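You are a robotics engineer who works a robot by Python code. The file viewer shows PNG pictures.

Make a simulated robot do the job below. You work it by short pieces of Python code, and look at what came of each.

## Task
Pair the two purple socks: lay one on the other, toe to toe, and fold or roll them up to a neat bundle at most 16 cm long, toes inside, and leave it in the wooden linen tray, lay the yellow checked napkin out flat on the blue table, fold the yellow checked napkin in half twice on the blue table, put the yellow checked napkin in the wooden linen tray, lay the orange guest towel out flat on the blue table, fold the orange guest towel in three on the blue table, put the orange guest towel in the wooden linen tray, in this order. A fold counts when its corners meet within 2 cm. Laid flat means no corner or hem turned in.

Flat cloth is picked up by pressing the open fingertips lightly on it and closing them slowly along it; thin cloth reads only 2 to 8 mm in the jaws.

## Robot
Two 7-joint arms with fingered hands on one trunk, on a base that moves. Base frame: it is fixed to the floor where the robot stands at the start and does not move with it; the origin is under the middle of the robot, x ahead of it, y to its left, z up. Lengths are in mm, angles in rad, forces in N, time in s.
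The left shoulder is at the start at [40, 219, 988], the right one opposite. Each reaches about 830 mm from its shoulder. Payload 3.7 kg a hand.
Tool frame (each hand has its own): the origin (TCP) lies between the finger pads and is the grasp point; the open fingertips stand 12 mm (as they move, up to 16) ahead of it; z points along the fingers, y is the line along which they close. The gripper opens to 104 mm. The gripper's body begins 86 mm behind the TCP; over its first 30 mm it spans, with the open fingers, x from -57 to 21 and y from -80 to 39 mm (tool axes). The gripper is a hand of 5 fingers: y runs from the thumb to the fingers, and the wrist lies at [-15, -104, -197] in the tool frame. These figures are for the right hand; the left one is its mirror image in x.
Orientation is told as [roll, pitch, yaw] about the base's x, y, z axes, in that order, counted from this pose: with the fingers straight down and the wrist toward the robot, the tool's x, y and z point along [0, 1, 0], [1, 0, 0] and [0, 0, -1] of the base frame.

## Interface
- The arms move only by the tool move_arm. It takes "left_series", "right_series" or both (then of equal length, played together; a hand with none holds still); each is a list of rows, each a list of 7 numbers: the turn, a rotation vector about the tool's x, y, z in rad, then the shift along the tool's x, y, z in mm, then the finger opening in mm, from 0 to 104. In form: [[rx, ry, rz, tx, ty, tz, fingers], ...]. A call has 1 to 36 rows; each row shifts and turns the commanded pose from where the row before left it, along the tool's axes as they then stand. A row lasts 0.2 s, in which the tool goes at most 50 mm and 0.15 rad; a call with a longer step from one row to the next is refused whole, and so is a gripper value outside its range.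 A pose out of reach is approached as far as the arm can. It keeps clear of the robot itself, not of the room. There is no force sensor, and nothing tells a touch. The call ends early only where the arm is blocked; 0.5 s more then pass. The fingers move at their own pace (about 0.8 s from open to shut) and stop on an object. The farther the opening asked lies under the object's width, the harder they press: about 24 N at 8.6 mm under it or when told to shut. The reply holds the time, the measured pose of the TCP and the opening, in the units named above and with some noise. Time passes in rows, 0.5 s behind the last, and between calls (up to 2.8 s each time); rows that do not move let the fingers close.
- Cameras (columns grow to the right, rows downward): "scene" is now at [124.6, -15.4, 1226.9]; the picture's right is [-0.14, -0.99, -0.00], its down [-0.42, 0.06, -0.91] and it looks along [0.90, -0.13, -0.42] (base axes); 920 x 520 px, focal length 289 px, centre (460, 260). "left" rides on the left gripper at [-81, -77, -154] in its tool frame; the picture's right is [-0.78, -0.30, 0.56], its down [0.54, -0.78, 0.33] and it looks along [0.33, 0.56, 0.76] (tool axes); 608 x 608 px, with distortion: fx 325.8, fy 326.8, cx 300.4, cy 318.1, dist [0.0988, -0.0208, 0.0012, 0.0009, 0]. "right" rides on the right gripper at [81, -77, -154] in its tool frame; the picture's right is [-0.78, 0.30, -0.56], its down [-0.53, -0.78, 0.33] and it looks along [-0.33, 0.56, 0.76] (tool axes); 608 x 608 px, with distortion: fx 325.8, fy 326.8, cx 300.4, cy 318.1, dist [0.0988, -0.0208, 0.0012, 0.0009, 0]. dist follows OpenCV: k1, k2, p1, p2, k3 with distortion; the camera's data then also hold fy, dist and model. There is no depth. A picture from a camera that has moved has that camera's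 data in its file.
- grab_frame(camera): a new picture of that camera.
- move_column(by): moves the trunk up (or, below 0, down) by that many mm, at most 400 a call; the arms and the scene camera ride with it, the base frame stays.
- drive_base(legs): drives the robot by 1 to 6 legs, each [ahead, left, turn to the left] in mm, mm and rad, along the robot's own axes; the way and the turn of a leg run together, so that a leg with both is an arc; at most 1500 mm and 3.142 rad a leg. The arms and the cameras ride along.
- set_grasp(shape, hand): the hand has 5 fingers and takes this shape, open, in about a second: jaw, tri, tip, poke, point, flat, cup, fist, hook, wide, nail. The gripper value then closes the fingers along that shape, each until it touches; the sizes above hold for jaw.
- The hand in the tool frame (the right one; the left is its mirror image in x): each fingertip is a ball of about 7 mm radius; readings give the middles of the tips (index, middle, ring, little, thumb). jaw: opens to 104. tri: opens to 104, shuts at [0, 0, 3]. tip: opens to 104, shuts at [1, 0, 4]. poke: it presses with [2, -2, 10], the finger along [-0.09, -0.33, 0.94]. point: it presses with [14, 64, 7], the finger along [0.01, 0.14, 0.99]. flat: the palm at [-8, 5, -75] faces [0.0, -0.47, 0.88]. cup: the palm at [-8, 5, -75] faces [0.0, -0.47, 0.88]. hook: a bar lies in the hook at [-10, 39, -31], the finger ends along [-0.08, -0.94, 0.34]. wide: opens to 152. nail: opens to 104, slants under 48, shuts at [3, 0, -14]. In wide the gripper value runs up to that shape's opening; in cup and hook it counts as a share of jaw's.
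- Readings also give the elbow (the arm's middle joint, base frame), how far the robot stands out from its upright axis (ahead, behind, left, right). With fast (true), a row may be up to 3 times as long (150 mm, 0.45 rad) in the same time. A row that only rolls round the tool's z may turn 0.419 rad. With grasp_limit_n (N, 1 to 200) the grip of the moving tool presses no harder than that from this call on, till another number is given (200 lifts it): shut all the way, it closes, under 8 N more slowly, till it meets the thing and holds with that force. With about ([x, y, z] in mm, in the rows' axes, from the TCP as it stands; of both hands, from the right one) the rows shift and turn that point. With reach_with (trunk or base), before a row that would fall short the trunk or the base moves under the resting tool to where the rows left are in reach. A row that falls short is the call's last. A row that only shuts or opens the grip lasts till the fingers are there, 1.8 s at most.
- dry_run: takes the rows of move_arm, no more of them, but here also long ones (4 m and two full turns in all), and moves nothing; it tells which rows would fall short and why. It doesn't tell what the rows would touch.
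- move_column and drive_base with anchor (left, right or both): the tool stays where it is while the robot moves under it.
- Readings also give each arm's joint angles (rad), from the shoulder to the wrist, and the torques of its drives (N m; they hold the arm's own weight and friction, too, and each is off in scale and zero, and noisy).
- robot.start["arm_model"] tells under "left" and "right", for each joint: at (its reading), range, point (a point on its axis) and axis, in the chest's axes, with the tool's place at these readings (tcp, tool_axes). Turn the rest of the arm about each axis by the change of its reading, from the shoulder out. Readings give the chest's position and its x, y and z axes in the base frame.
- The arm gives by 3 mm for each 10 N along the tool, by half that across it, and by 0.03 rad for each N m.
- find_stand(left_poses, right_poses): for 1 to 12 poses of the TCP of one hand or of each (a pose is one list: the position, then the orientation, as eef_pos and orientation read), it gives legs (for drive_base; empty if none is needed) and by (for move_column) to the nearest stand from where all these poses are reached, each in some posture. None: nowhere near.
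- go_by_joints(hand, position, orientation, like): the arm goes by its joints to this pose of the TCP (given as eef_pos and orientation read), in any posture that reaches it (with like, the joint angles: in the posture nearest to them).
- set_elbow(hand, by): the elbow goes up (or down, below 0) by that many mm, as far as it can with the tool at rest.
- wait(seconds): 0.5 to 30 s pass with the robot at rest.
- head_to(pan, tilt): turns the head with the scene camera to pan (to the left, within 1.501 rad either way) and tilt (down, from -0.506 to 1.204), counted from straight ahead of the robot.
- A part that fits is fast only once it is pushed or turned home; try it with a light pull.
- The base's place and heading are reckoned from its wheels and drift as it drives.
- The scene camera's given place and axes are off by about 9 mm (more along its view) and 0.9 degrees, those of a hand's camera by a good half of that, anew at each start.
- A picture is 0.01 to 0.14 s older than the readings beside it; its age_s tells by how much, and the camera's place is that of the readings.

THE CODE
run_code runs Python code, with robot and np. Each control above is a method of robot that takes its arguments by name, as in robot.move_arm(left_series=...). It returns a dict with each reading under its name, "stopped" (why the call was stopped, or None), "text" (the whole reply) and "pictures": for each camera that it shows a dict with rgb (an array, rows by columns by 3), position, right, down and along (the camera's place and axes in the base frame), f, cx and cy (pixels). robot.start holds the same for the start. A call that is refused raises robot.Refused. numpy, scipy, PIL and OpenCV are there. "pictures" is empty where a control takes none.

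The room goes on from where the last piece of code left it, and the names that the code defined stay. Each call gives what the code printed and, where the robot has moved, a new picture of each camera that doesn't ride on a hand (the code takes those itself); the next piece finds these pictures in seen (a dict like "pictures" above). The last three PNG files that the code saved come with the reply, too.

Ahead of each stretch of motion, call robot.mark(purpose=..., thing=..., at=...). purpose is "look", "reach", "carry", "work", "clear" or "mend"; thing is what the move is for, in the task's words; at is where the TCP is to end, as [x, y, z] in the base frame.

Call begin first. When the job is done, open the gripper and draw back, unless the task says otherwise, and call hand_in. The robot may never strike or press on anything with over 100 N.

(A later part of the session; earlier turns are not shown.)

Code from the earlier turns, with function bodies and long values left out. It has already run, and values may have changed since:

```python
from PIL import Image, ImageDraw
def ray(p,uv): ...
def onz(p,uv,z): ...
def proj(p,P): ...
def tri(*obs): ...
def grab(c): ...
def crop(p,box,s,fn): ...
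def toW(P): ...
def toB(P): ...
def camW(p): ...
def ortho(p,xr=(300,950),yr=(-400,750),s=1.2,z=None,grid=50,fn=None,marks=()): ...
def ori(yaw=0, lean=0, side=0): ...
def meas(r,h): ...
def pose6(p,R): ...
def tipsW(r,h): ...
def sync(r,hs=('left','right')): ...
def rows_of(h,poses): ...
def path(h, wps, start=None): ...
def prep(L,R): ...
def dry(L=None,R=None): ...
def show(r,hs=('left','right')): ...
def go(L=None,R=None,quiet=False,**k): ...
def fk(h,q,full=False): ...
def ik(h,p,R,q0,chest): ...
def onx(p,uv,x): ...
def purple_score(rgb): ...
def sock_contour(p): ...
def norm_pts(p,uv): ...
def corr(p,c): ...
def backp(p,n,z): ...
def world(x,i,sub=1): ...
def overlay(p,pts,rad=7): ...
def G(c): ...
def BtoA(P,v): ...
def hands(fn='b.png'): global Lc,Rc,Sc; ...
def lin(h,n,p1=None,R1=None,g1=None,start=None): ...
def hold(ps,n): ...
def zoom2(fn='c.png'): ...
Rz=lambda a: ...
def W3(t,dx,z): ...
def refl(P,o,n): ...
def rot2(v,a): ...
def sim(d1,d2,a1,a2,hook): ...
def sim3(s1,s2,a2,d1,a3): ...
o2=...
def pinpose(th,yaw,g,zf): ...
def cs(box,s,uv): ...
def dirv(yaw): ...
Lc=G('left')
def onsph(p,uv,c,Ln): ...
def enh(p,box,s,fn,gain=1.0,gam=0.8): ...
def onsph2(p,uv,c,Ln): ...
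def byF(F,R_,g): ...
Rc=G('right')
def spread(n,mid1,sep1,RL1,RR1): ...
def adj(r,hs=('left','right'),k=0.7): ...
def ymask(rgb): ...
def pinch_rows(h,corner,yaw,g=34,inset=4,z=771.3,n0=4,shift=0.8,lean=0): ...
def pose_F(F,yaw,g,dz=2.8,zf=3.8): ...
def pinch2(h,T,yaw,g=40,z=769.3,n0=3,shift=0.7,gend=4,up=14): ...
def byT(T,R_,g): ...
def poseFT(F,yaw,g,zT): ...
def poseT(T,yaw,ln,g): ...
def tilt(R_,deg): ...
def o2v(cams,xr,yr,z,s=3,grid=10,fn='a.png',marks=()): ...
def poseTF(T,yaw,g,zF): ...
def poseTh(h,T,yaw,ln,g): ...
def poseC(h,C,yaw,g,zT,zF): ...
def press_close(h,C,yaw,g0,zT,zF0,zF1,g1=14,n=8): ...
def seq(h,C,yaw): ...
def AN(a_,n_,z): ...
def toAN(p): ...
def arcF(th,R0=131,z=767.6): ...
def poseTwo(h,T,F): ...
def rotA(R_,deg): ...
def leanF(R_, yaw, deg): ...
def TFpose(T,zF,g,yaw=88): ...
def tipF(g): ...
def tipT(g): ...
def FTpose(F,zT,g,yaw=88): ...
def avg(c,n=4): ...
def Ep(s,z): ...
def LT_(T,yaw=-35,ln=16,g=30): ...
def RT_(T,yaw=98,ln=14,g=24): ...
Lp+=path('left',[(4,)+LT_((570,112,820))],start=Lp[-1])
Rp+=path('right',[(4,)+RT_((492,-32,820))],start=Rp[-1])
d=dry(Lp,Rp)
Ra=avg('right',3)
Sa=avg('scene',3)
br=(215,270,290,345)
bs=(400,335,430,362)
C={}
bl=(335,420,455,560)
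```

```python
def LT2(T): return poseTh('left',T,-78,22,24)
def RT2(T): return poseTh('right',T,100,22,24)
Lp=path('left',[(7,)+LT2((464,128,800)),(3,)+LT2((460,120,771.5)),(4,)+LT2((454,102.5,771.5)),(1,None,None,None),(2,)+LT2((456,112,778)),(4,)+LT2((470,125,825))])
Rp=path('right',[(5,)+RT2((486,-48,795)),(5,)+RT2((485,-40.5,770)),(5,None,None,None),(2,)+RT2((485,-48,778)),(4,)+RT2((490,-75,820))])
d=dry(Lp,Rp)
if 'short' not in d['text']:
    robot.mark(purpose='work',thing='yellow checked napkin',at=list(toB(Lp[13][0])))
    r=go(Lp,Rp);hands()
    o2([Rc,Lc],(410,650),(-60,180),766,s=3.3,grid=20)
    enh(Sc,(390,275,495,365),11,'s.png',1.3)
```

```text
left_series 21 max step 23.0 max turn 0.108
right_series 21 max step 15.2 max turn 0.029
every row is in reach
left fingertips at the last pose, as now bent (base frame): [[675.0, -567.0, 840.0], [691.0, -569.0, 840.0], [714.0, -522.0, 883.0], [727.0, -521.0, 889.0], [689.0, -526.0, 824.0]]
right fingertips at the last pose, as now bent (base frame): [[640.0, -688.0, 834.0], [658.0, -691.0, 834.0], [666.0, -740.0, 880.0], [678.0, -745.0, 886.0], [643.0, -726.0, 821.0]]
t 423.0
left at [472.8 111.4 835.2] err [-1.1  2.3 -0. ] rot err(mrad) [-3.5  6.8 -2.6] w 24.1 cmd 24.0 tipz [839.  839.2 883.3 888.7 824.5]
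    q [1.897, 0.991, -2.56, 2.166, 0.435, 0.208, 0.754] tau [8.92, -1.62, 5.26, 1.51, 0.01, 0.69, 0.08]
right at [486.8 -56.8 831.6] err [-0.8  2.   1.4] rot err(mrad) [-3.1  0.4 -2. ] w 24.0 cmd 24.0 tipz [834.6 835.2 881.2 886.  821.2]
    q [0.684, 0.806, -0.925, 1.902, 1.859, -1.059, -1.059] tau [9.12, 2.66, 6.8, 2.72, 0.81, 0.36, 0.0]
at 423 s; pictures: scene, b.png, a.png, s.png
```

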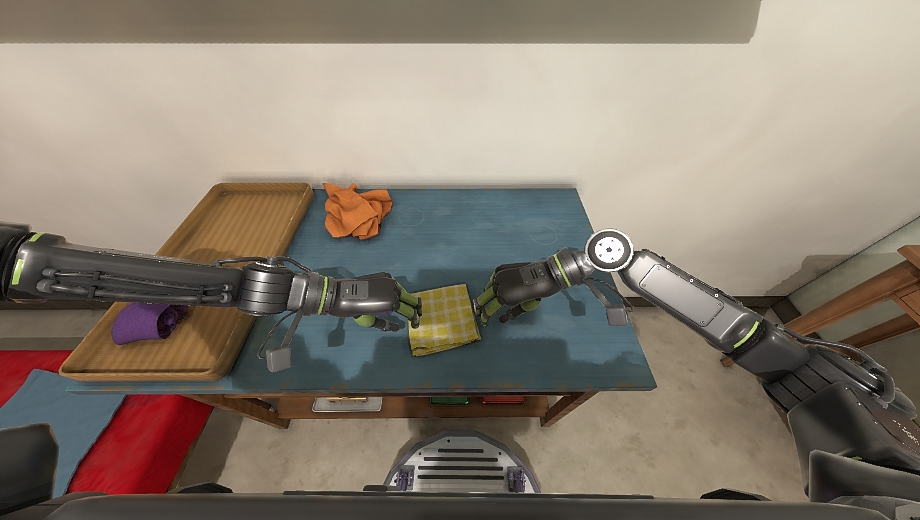

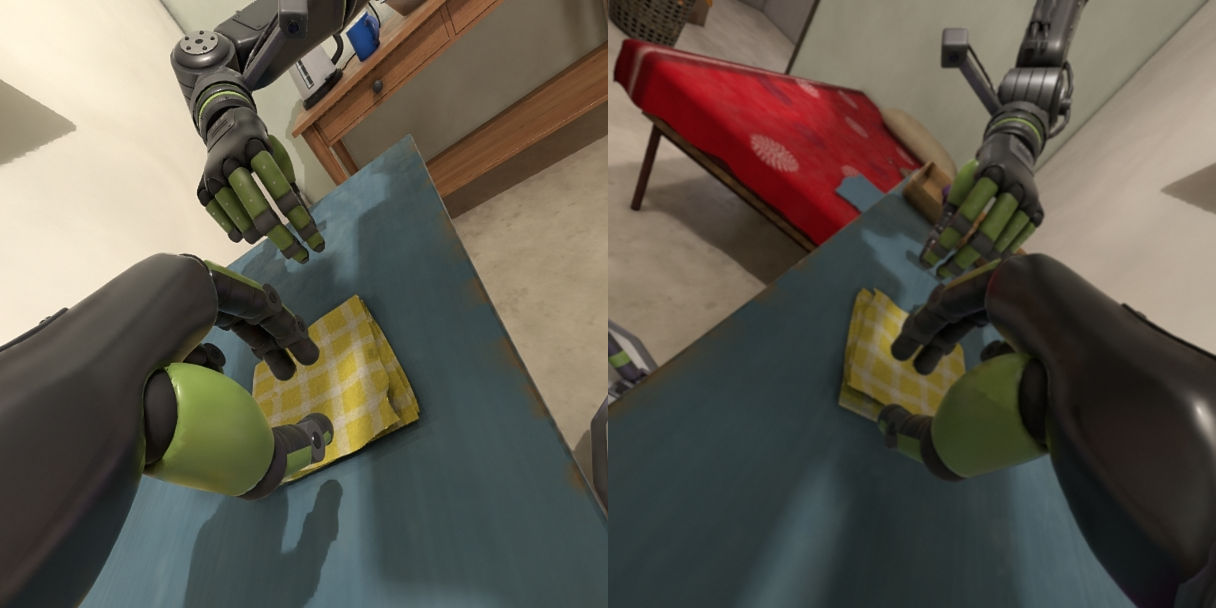

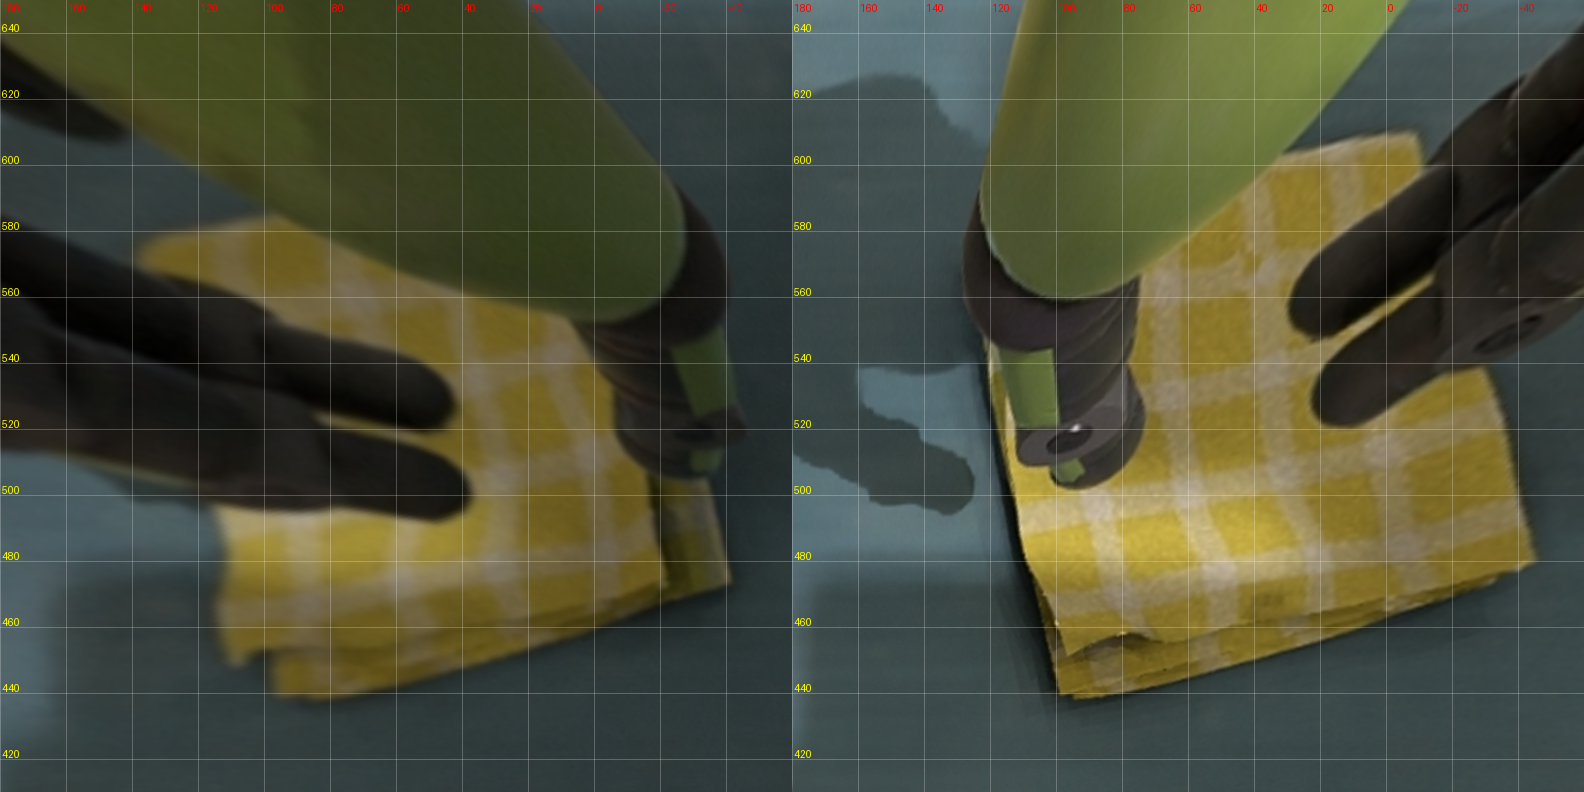

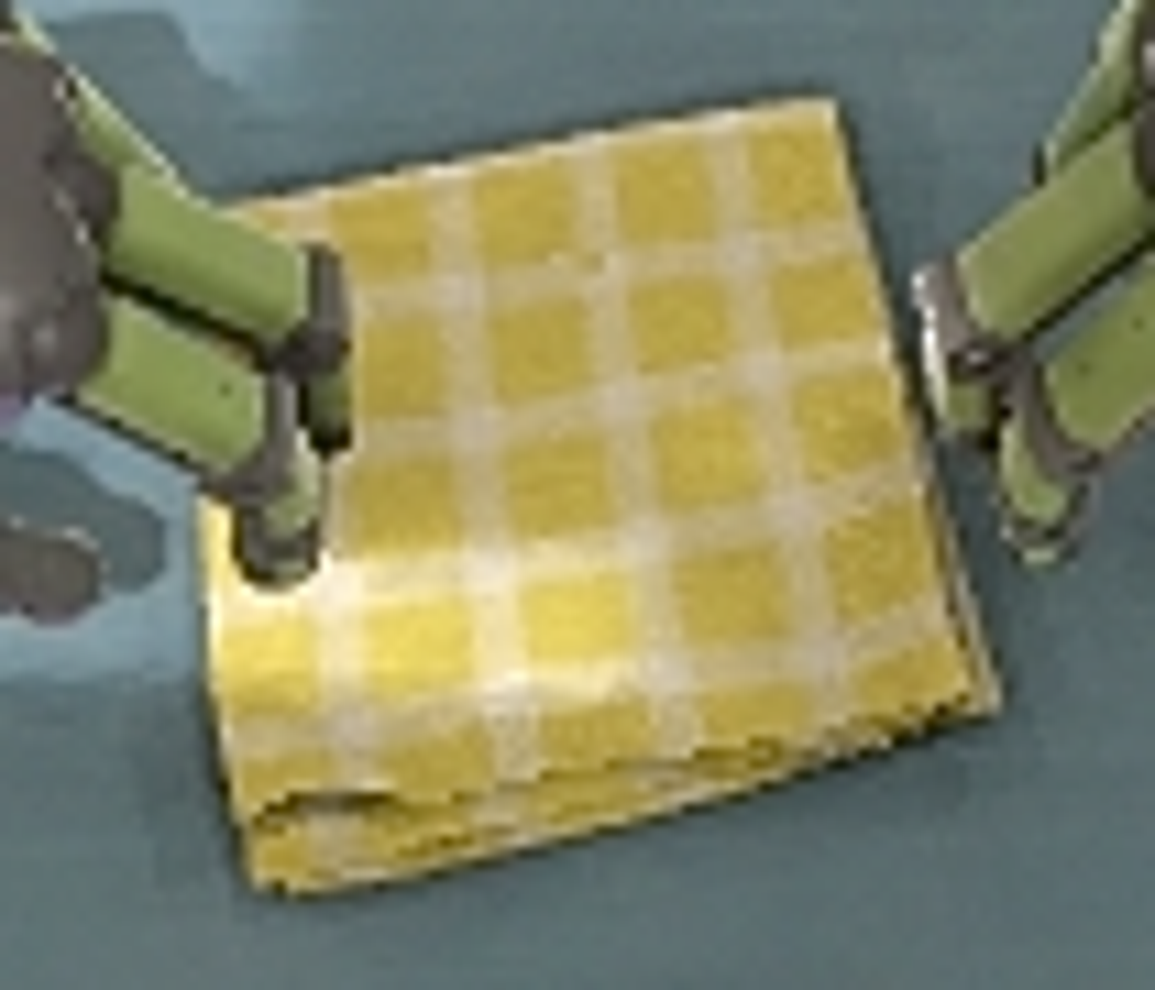

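```python
La=avg('left',2);Ra=avg('right',3)
bl=(330,370,430,470);br=(225,275,290,335)
enh(La,bl,11,'a.png',1.5);enh(Ra,br,14,'c.png',1.8)
```

```text
at 423 s; pictures: a.png, c.png
```

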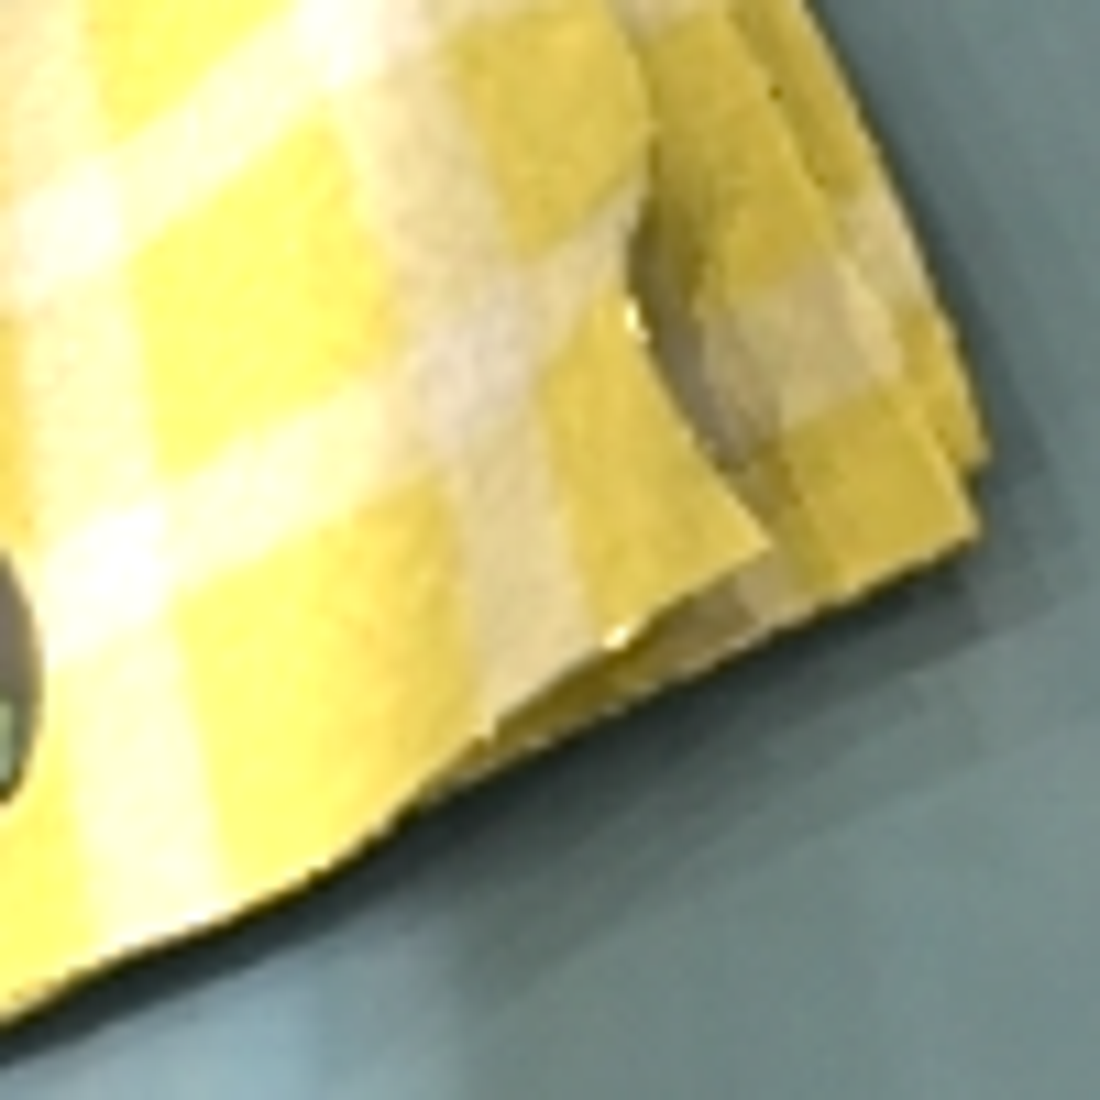

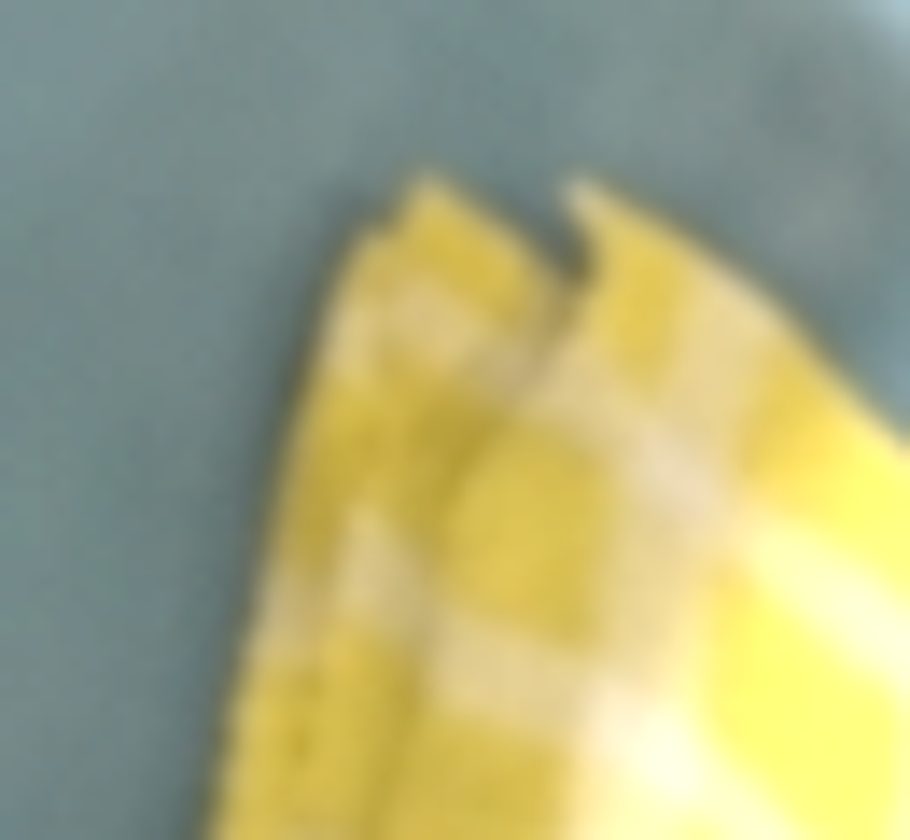

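```python
C={}
for nm,a,b in [('LT',(775,547),(562,178)),('LB',(980,535),(425,172)),('RB',(990,460),(368,232))]:
    X,e=tri((La,cs(bl,11,a)),(Ra,cs(br,14,b)));print(nm,X.round(1),e);C[nm]=X
for a,b in [('LT','LB'),('LT','RB'),('LB','RB')]: print(a,b,np.linalg.norm(C[a]-C[b]).round(1))
print(La['position'],Ra['position'])
enh(La,(255,400,400,500),8,'a.png',1.8)
```

```text
LT [447.9 100.3 771.1] [0.6, 0.6]
LB [439.5  98.5 764.7] [0.1, 0.1]
RB [439.2  92.3 761.5] [0.2, 0.2]
LT LB 10.7
LT RB 15.2
LB RB 7.0
[372.3 207.7 947.2] [ 428.5 -193.5  945.9]
at 423 s; pictures: a.png
```

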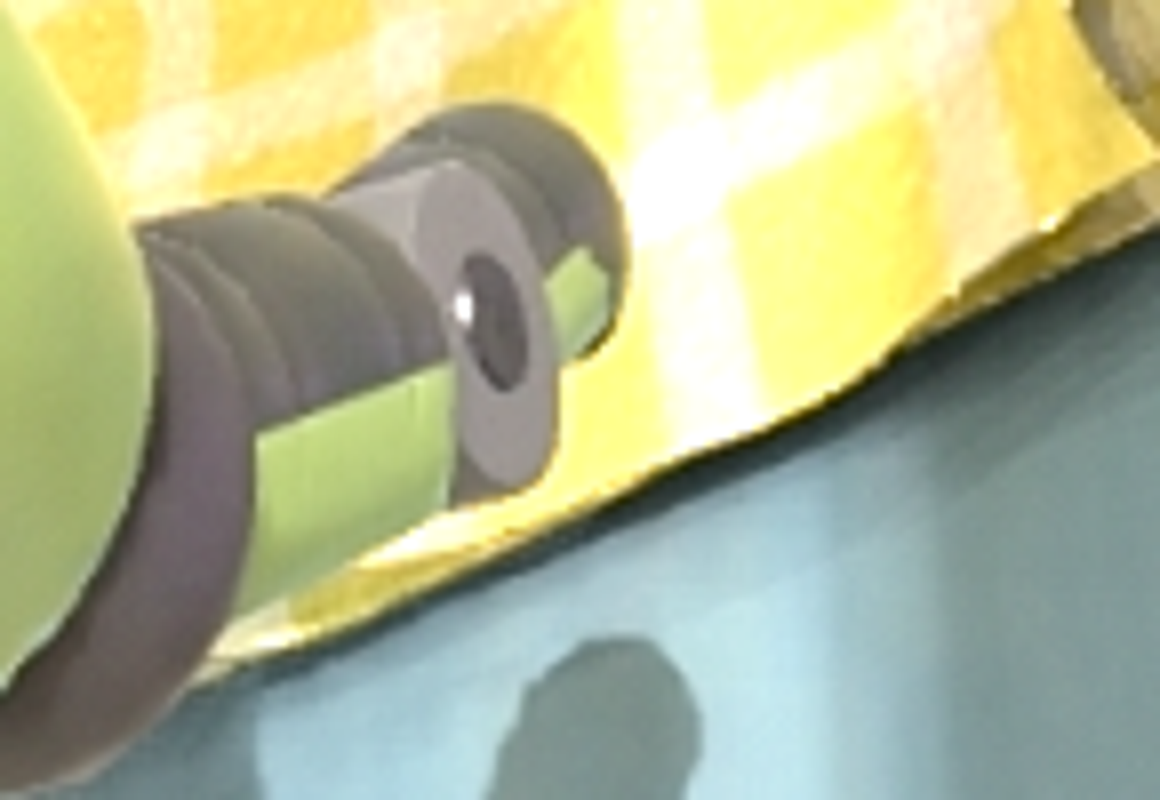

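```python
Sa=avg('scene',2)
o2([Sa],(370,950),(400,760),767,s=2,grid=50,fn='a.png')
o2([Sa],(370,950),(400,760),795,s=2,grid=50,fn='c.png')
a=np.hstack([np.array(Image.open('a.png')),np.array(Image.open('c.png'))]);Image.fromarray(a).save('a.png')
o2([Ra,Sa],(520,640),(-20,150),772,s=4.5,grid=10,fn='c.png')
```

```text
at 423 s; pictures: a.png, c.png
```

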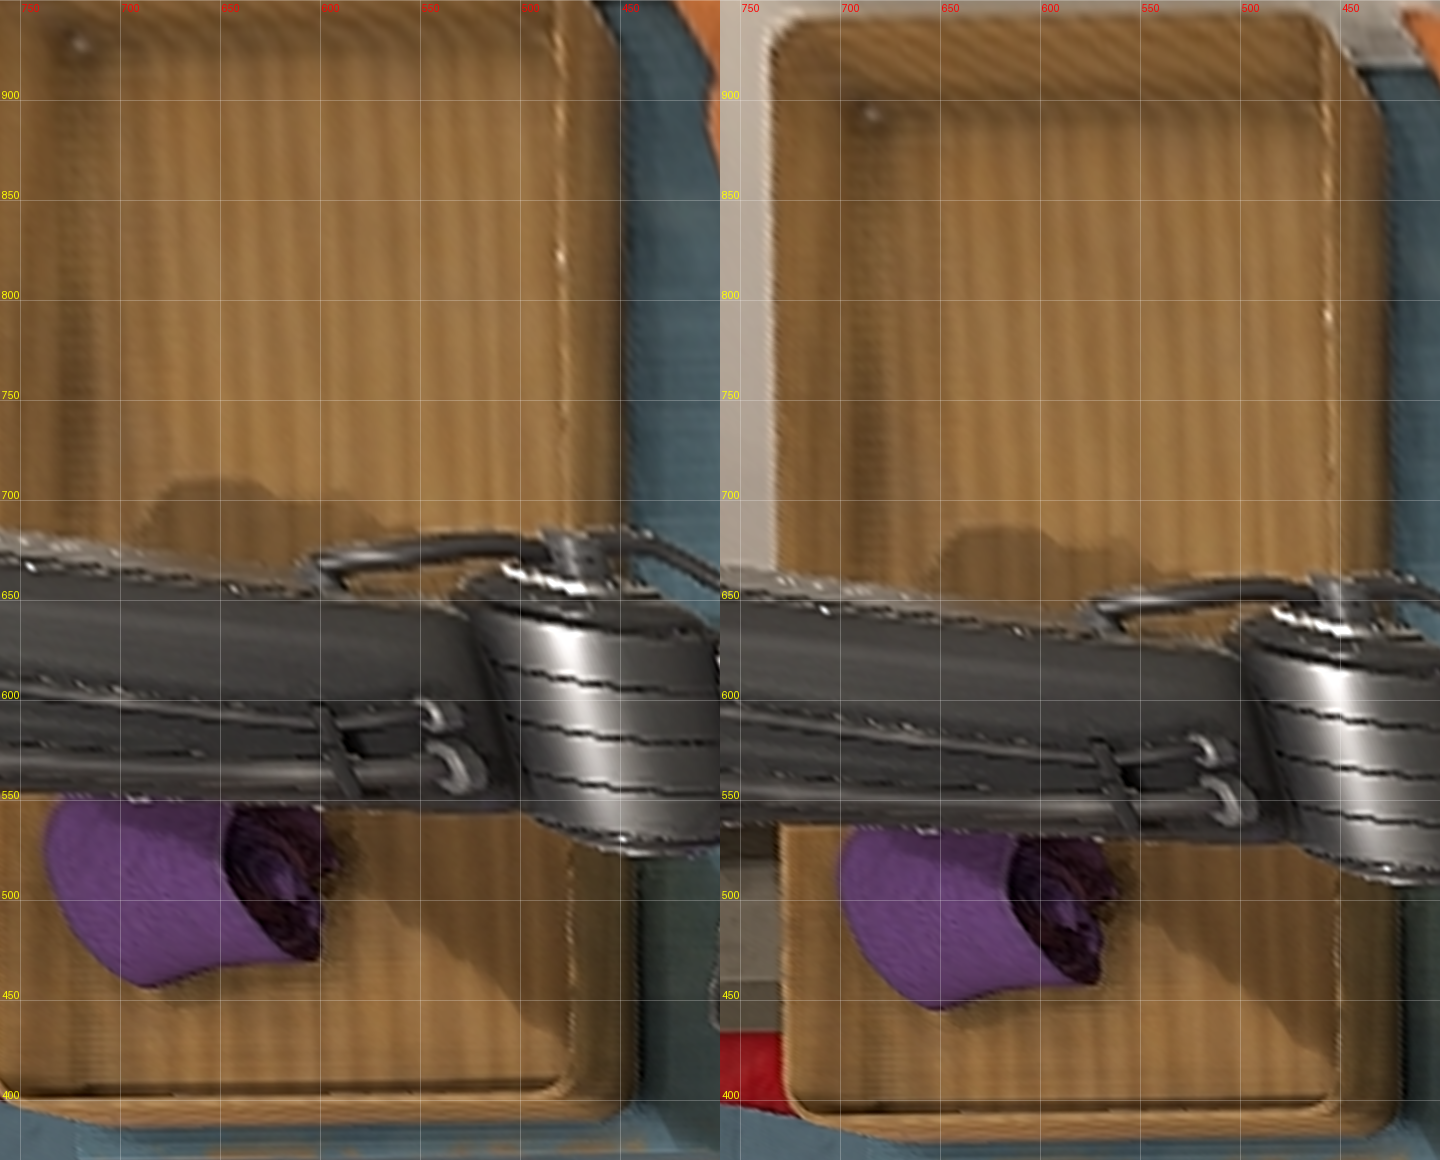

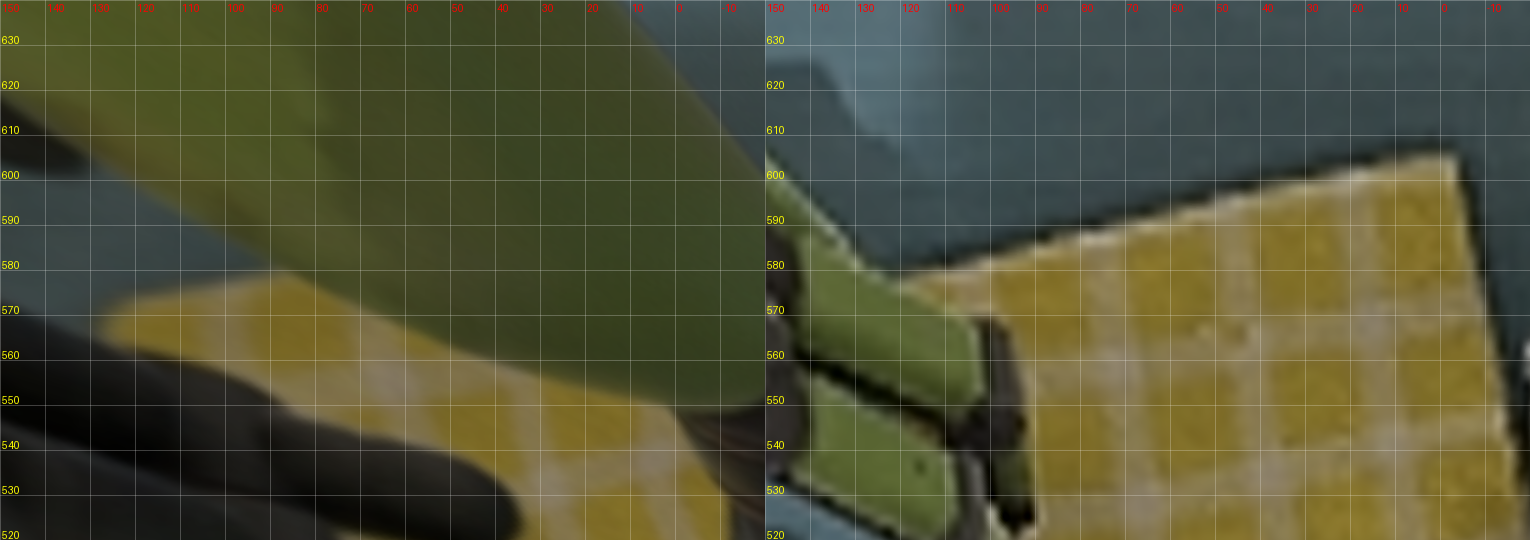

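```python
yw=14.5;n_=dirv(yw);T0=np.array([557.,75,773.6])
def PT(d_,zF,T=T0): 
    g_=max(d_-14,0);a=tipF(g_);b=tipT(g_)
    ln=np.degrees(np.arcsin(np.clip((zF-T[2]+(a[2]-b[2]))/(14+g_),-.6,.6)))
    return poseTh('left',T,yw,ln,g_)
pa,Ra_,_=PT(48,770.3)
Lp=path('left',[(7,(540,95,850),ori(-25,10),30),(5,pa+[0,0,32],Ra_,34),(4,)+PT(48,770.3)])
Lp=hold(Lp,1)
for d_,zF in [(42,770.2),(36,770.2),(32,771),(29,774),(25,776),(20,776),(14,775.5)]: Lp.append(PT(d_,zF))
Lp=hold(Lp,2)
Rp=hold(path('right',[(8,(500,-170,880),ori(70,20),30)]),len(Lp)-8)
d=dry(Lp,Rp)
if 'short' not in d['text']:
    robot.mark(purpose='reach',thing='yellow checked napkin',at=list(toB(Lp[-1][0])))
    r=go(Lp,Rp);hands()
    enh(Lc,(180,300,460,608),4,'a.png',1.3)
```

```text
left_series 26 max step 14.8 max turn 0.144
right_series 26 max step 19.4 max turn 0.066
every row is in reach
left fingertips at the last pose, as now bent (base frame): [[778.0, -616.0, 777.0], [780.0, -598.0, 777.0], [748.0, -579.0, 832.0], [747.0, -568.0, 838.0], [741.0, -604.0, 773.0]]
right fingertips at the last pose, as now bent (base frame): [[626.0, -797.0, 884.0], [640.0, -808.0, 884.0], [624.0, -853.0, 931.0], [631.0, -863.0, 937.0], [610.0, -831.0, 871.0]]
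t 429.3
left at [562.5  75.8 778.6] err [-0.5 -1.3  0.2] rot err(mrad) [-1.3  5.   0.9] w 8.2 cmd 0 tipz [775.8 777.7 843.3 848.2 778.4]
    q [1.243, 0.463, -1.829, 2.063, 0.393, -1.676, 1.976] tau [12.39, 1.36, 5.95, 2.56, -0.99, -0.39, 0.14]
right at [ 500.3 -167.9  881.4] err [0.3 2.1 1.4] rot err(mrad) [-3.2  0.2 -1.1] w 29.0 cmd 30.0 tipz [885.3 885.5 932.  936.9 871.3]
    q [0.503, 1.295, -0.73, 2.18, 1.854, -0.689, -0.744] tau [6.22, 6.14, 7.17, 1.98, 0.44, 0.72, 0.05]
at 429 s; pictures: scene, b.png, a.png
```

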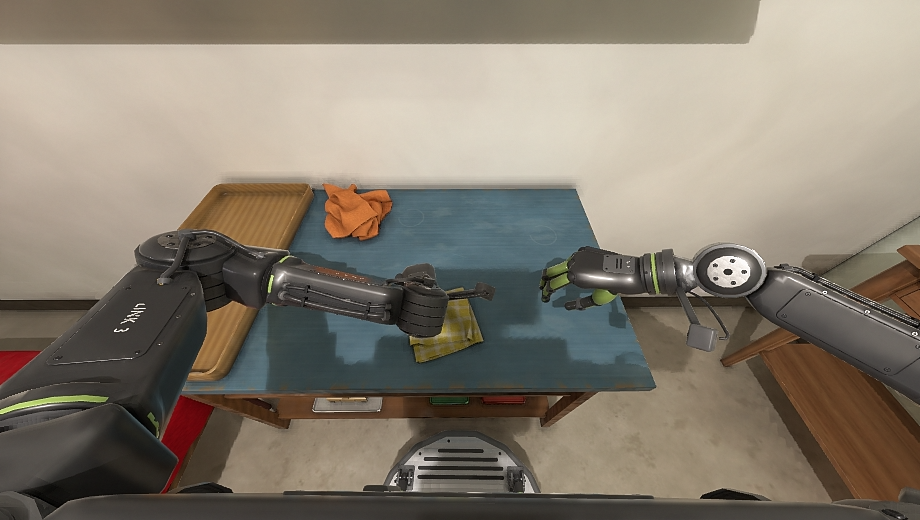

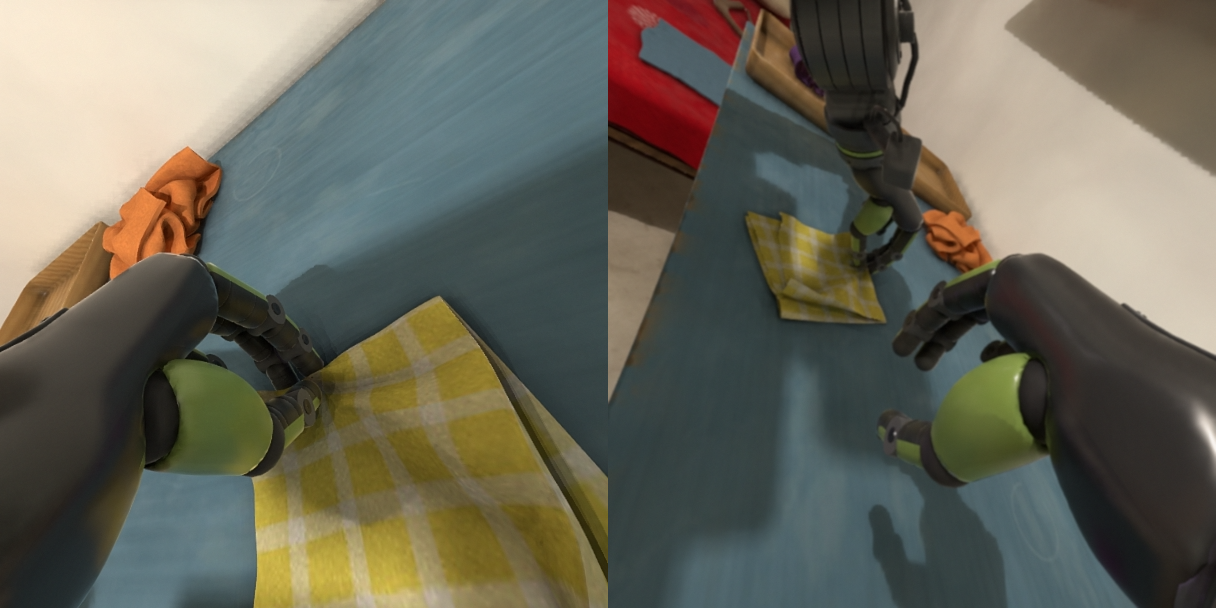

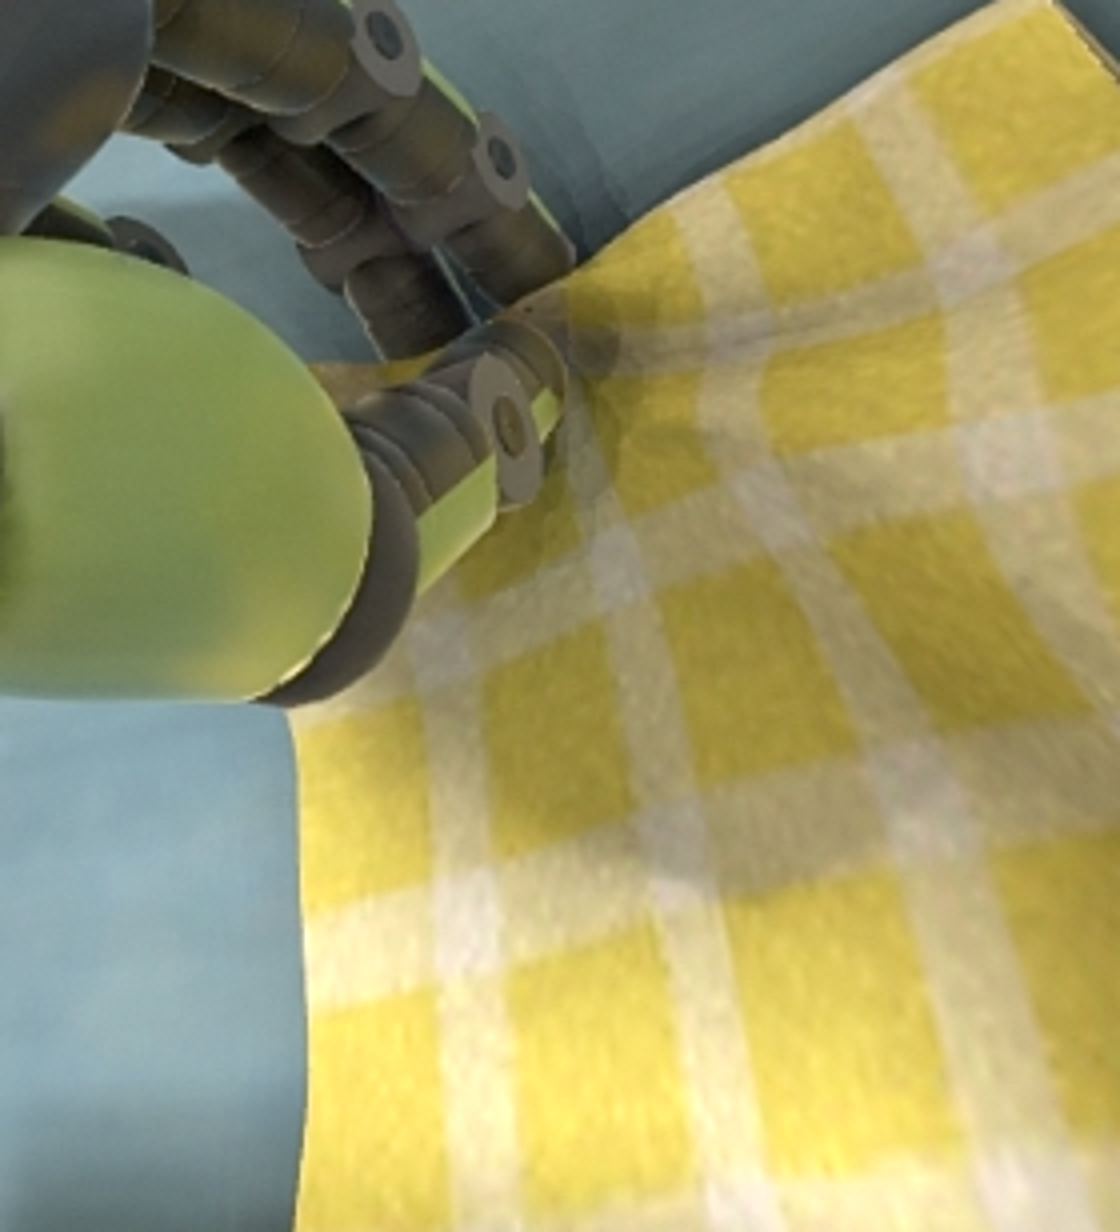

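```python
Ra=avg('right',3);Sa=avg('scene',2)
o2([Ra,Sa],(400,640),(-60,160),766,s=3.3,grid=20)
enh(Ra,(125,190,300,340),7,'c.png',1.7)
print(tipsW(r,'left').round(1))
```

```text
[[575.7  70.7 775.8]
 [569.   85.9 777.7]
 [543.5  96.3 843.3]
 [539.6 107.6 848.2]
 [560.2  73.  778.4]]
at 429 s; pictures: a.png, c.png
```

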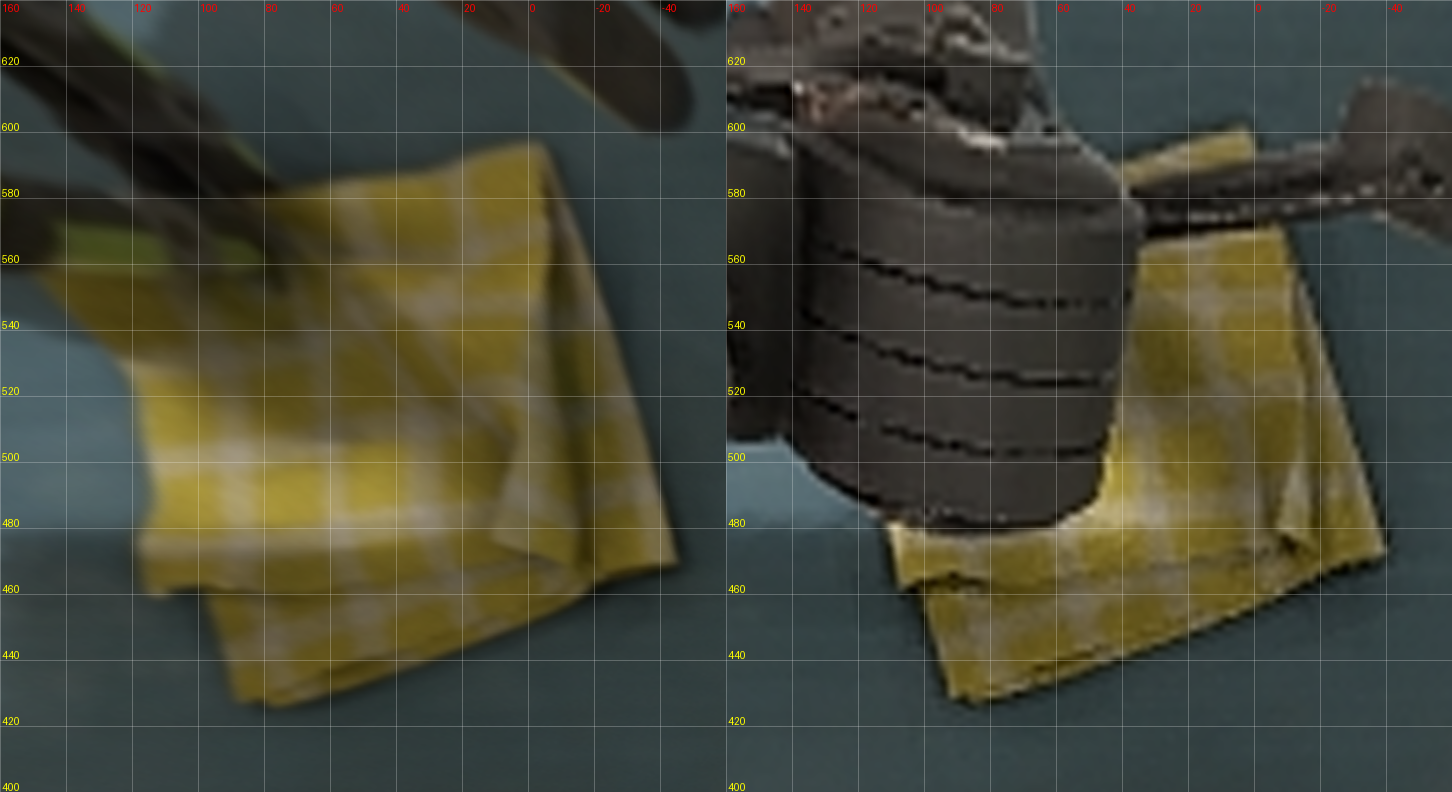

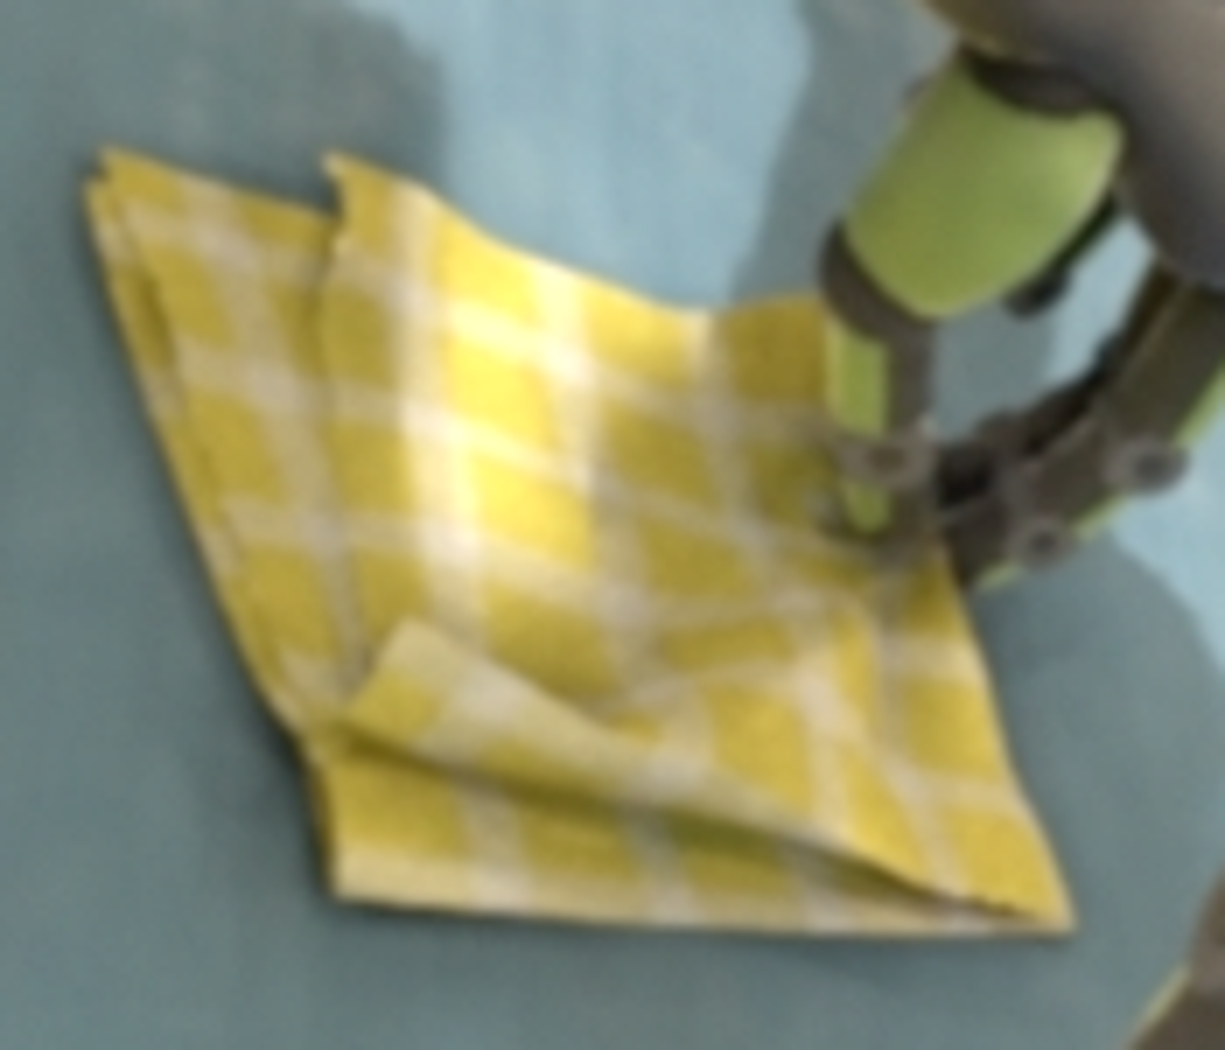

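```python
Lp=[PT(22,776),PT(30,776),PT(40,777),PT(48,779)]
Lp+=path('left',[(2,)+poseTh('left',T0+[-3,-1,6],yw,8,34),(4,(575,90,835),ori(0,14),34)],start=Lp[-1])
d=dry(Lp,None)
if 'short' not in d['text']:
    robot.mark(purpose='mend',thing='yellow checked napkin',at=list(toB(Lp[-1][0])))
    r=go(Lp,None);hands()
    Ra=avg('right',2)
    o2([Ra,Lc],(400,640),(-60,160),766,s=3.3,grid=20)
    enh(Ra,(125,190,300,340),7,'c.png',1.7)
    enh(Sc,(390,275,495,375),10,'s.png',1.3)
```

```text
left_series 10 max step 15.4 max turn 0.068
every row is in reach
left fingertips at the last pose, as now bent (base frame): [[784.0, -609.0, 834.0], [787.0, -592.0, 834.0], [765.0, -567.0, 898.0], [767.0, -555.0, 902.0], [772.0, -598.0, 834.0]]
t 431.8
left at [575.3  90.4 834.8] err [ 0.3  0.4 -0.2] rot err(mrad) [-5.8  0.3 -2.5] w 35.6 cmd 34.0 tipz [835.8 836.2 885.8 893.  825.6]
    q [1.395, 0.627, -1.876, 2.232, 0.309, -1.496, 1.812] tau [12.1, 0.63, 5.84, 2.19, -1.06, -0.28, 0.15]
at 432 s; pictures: scene, a.png, c.png, s.png
```

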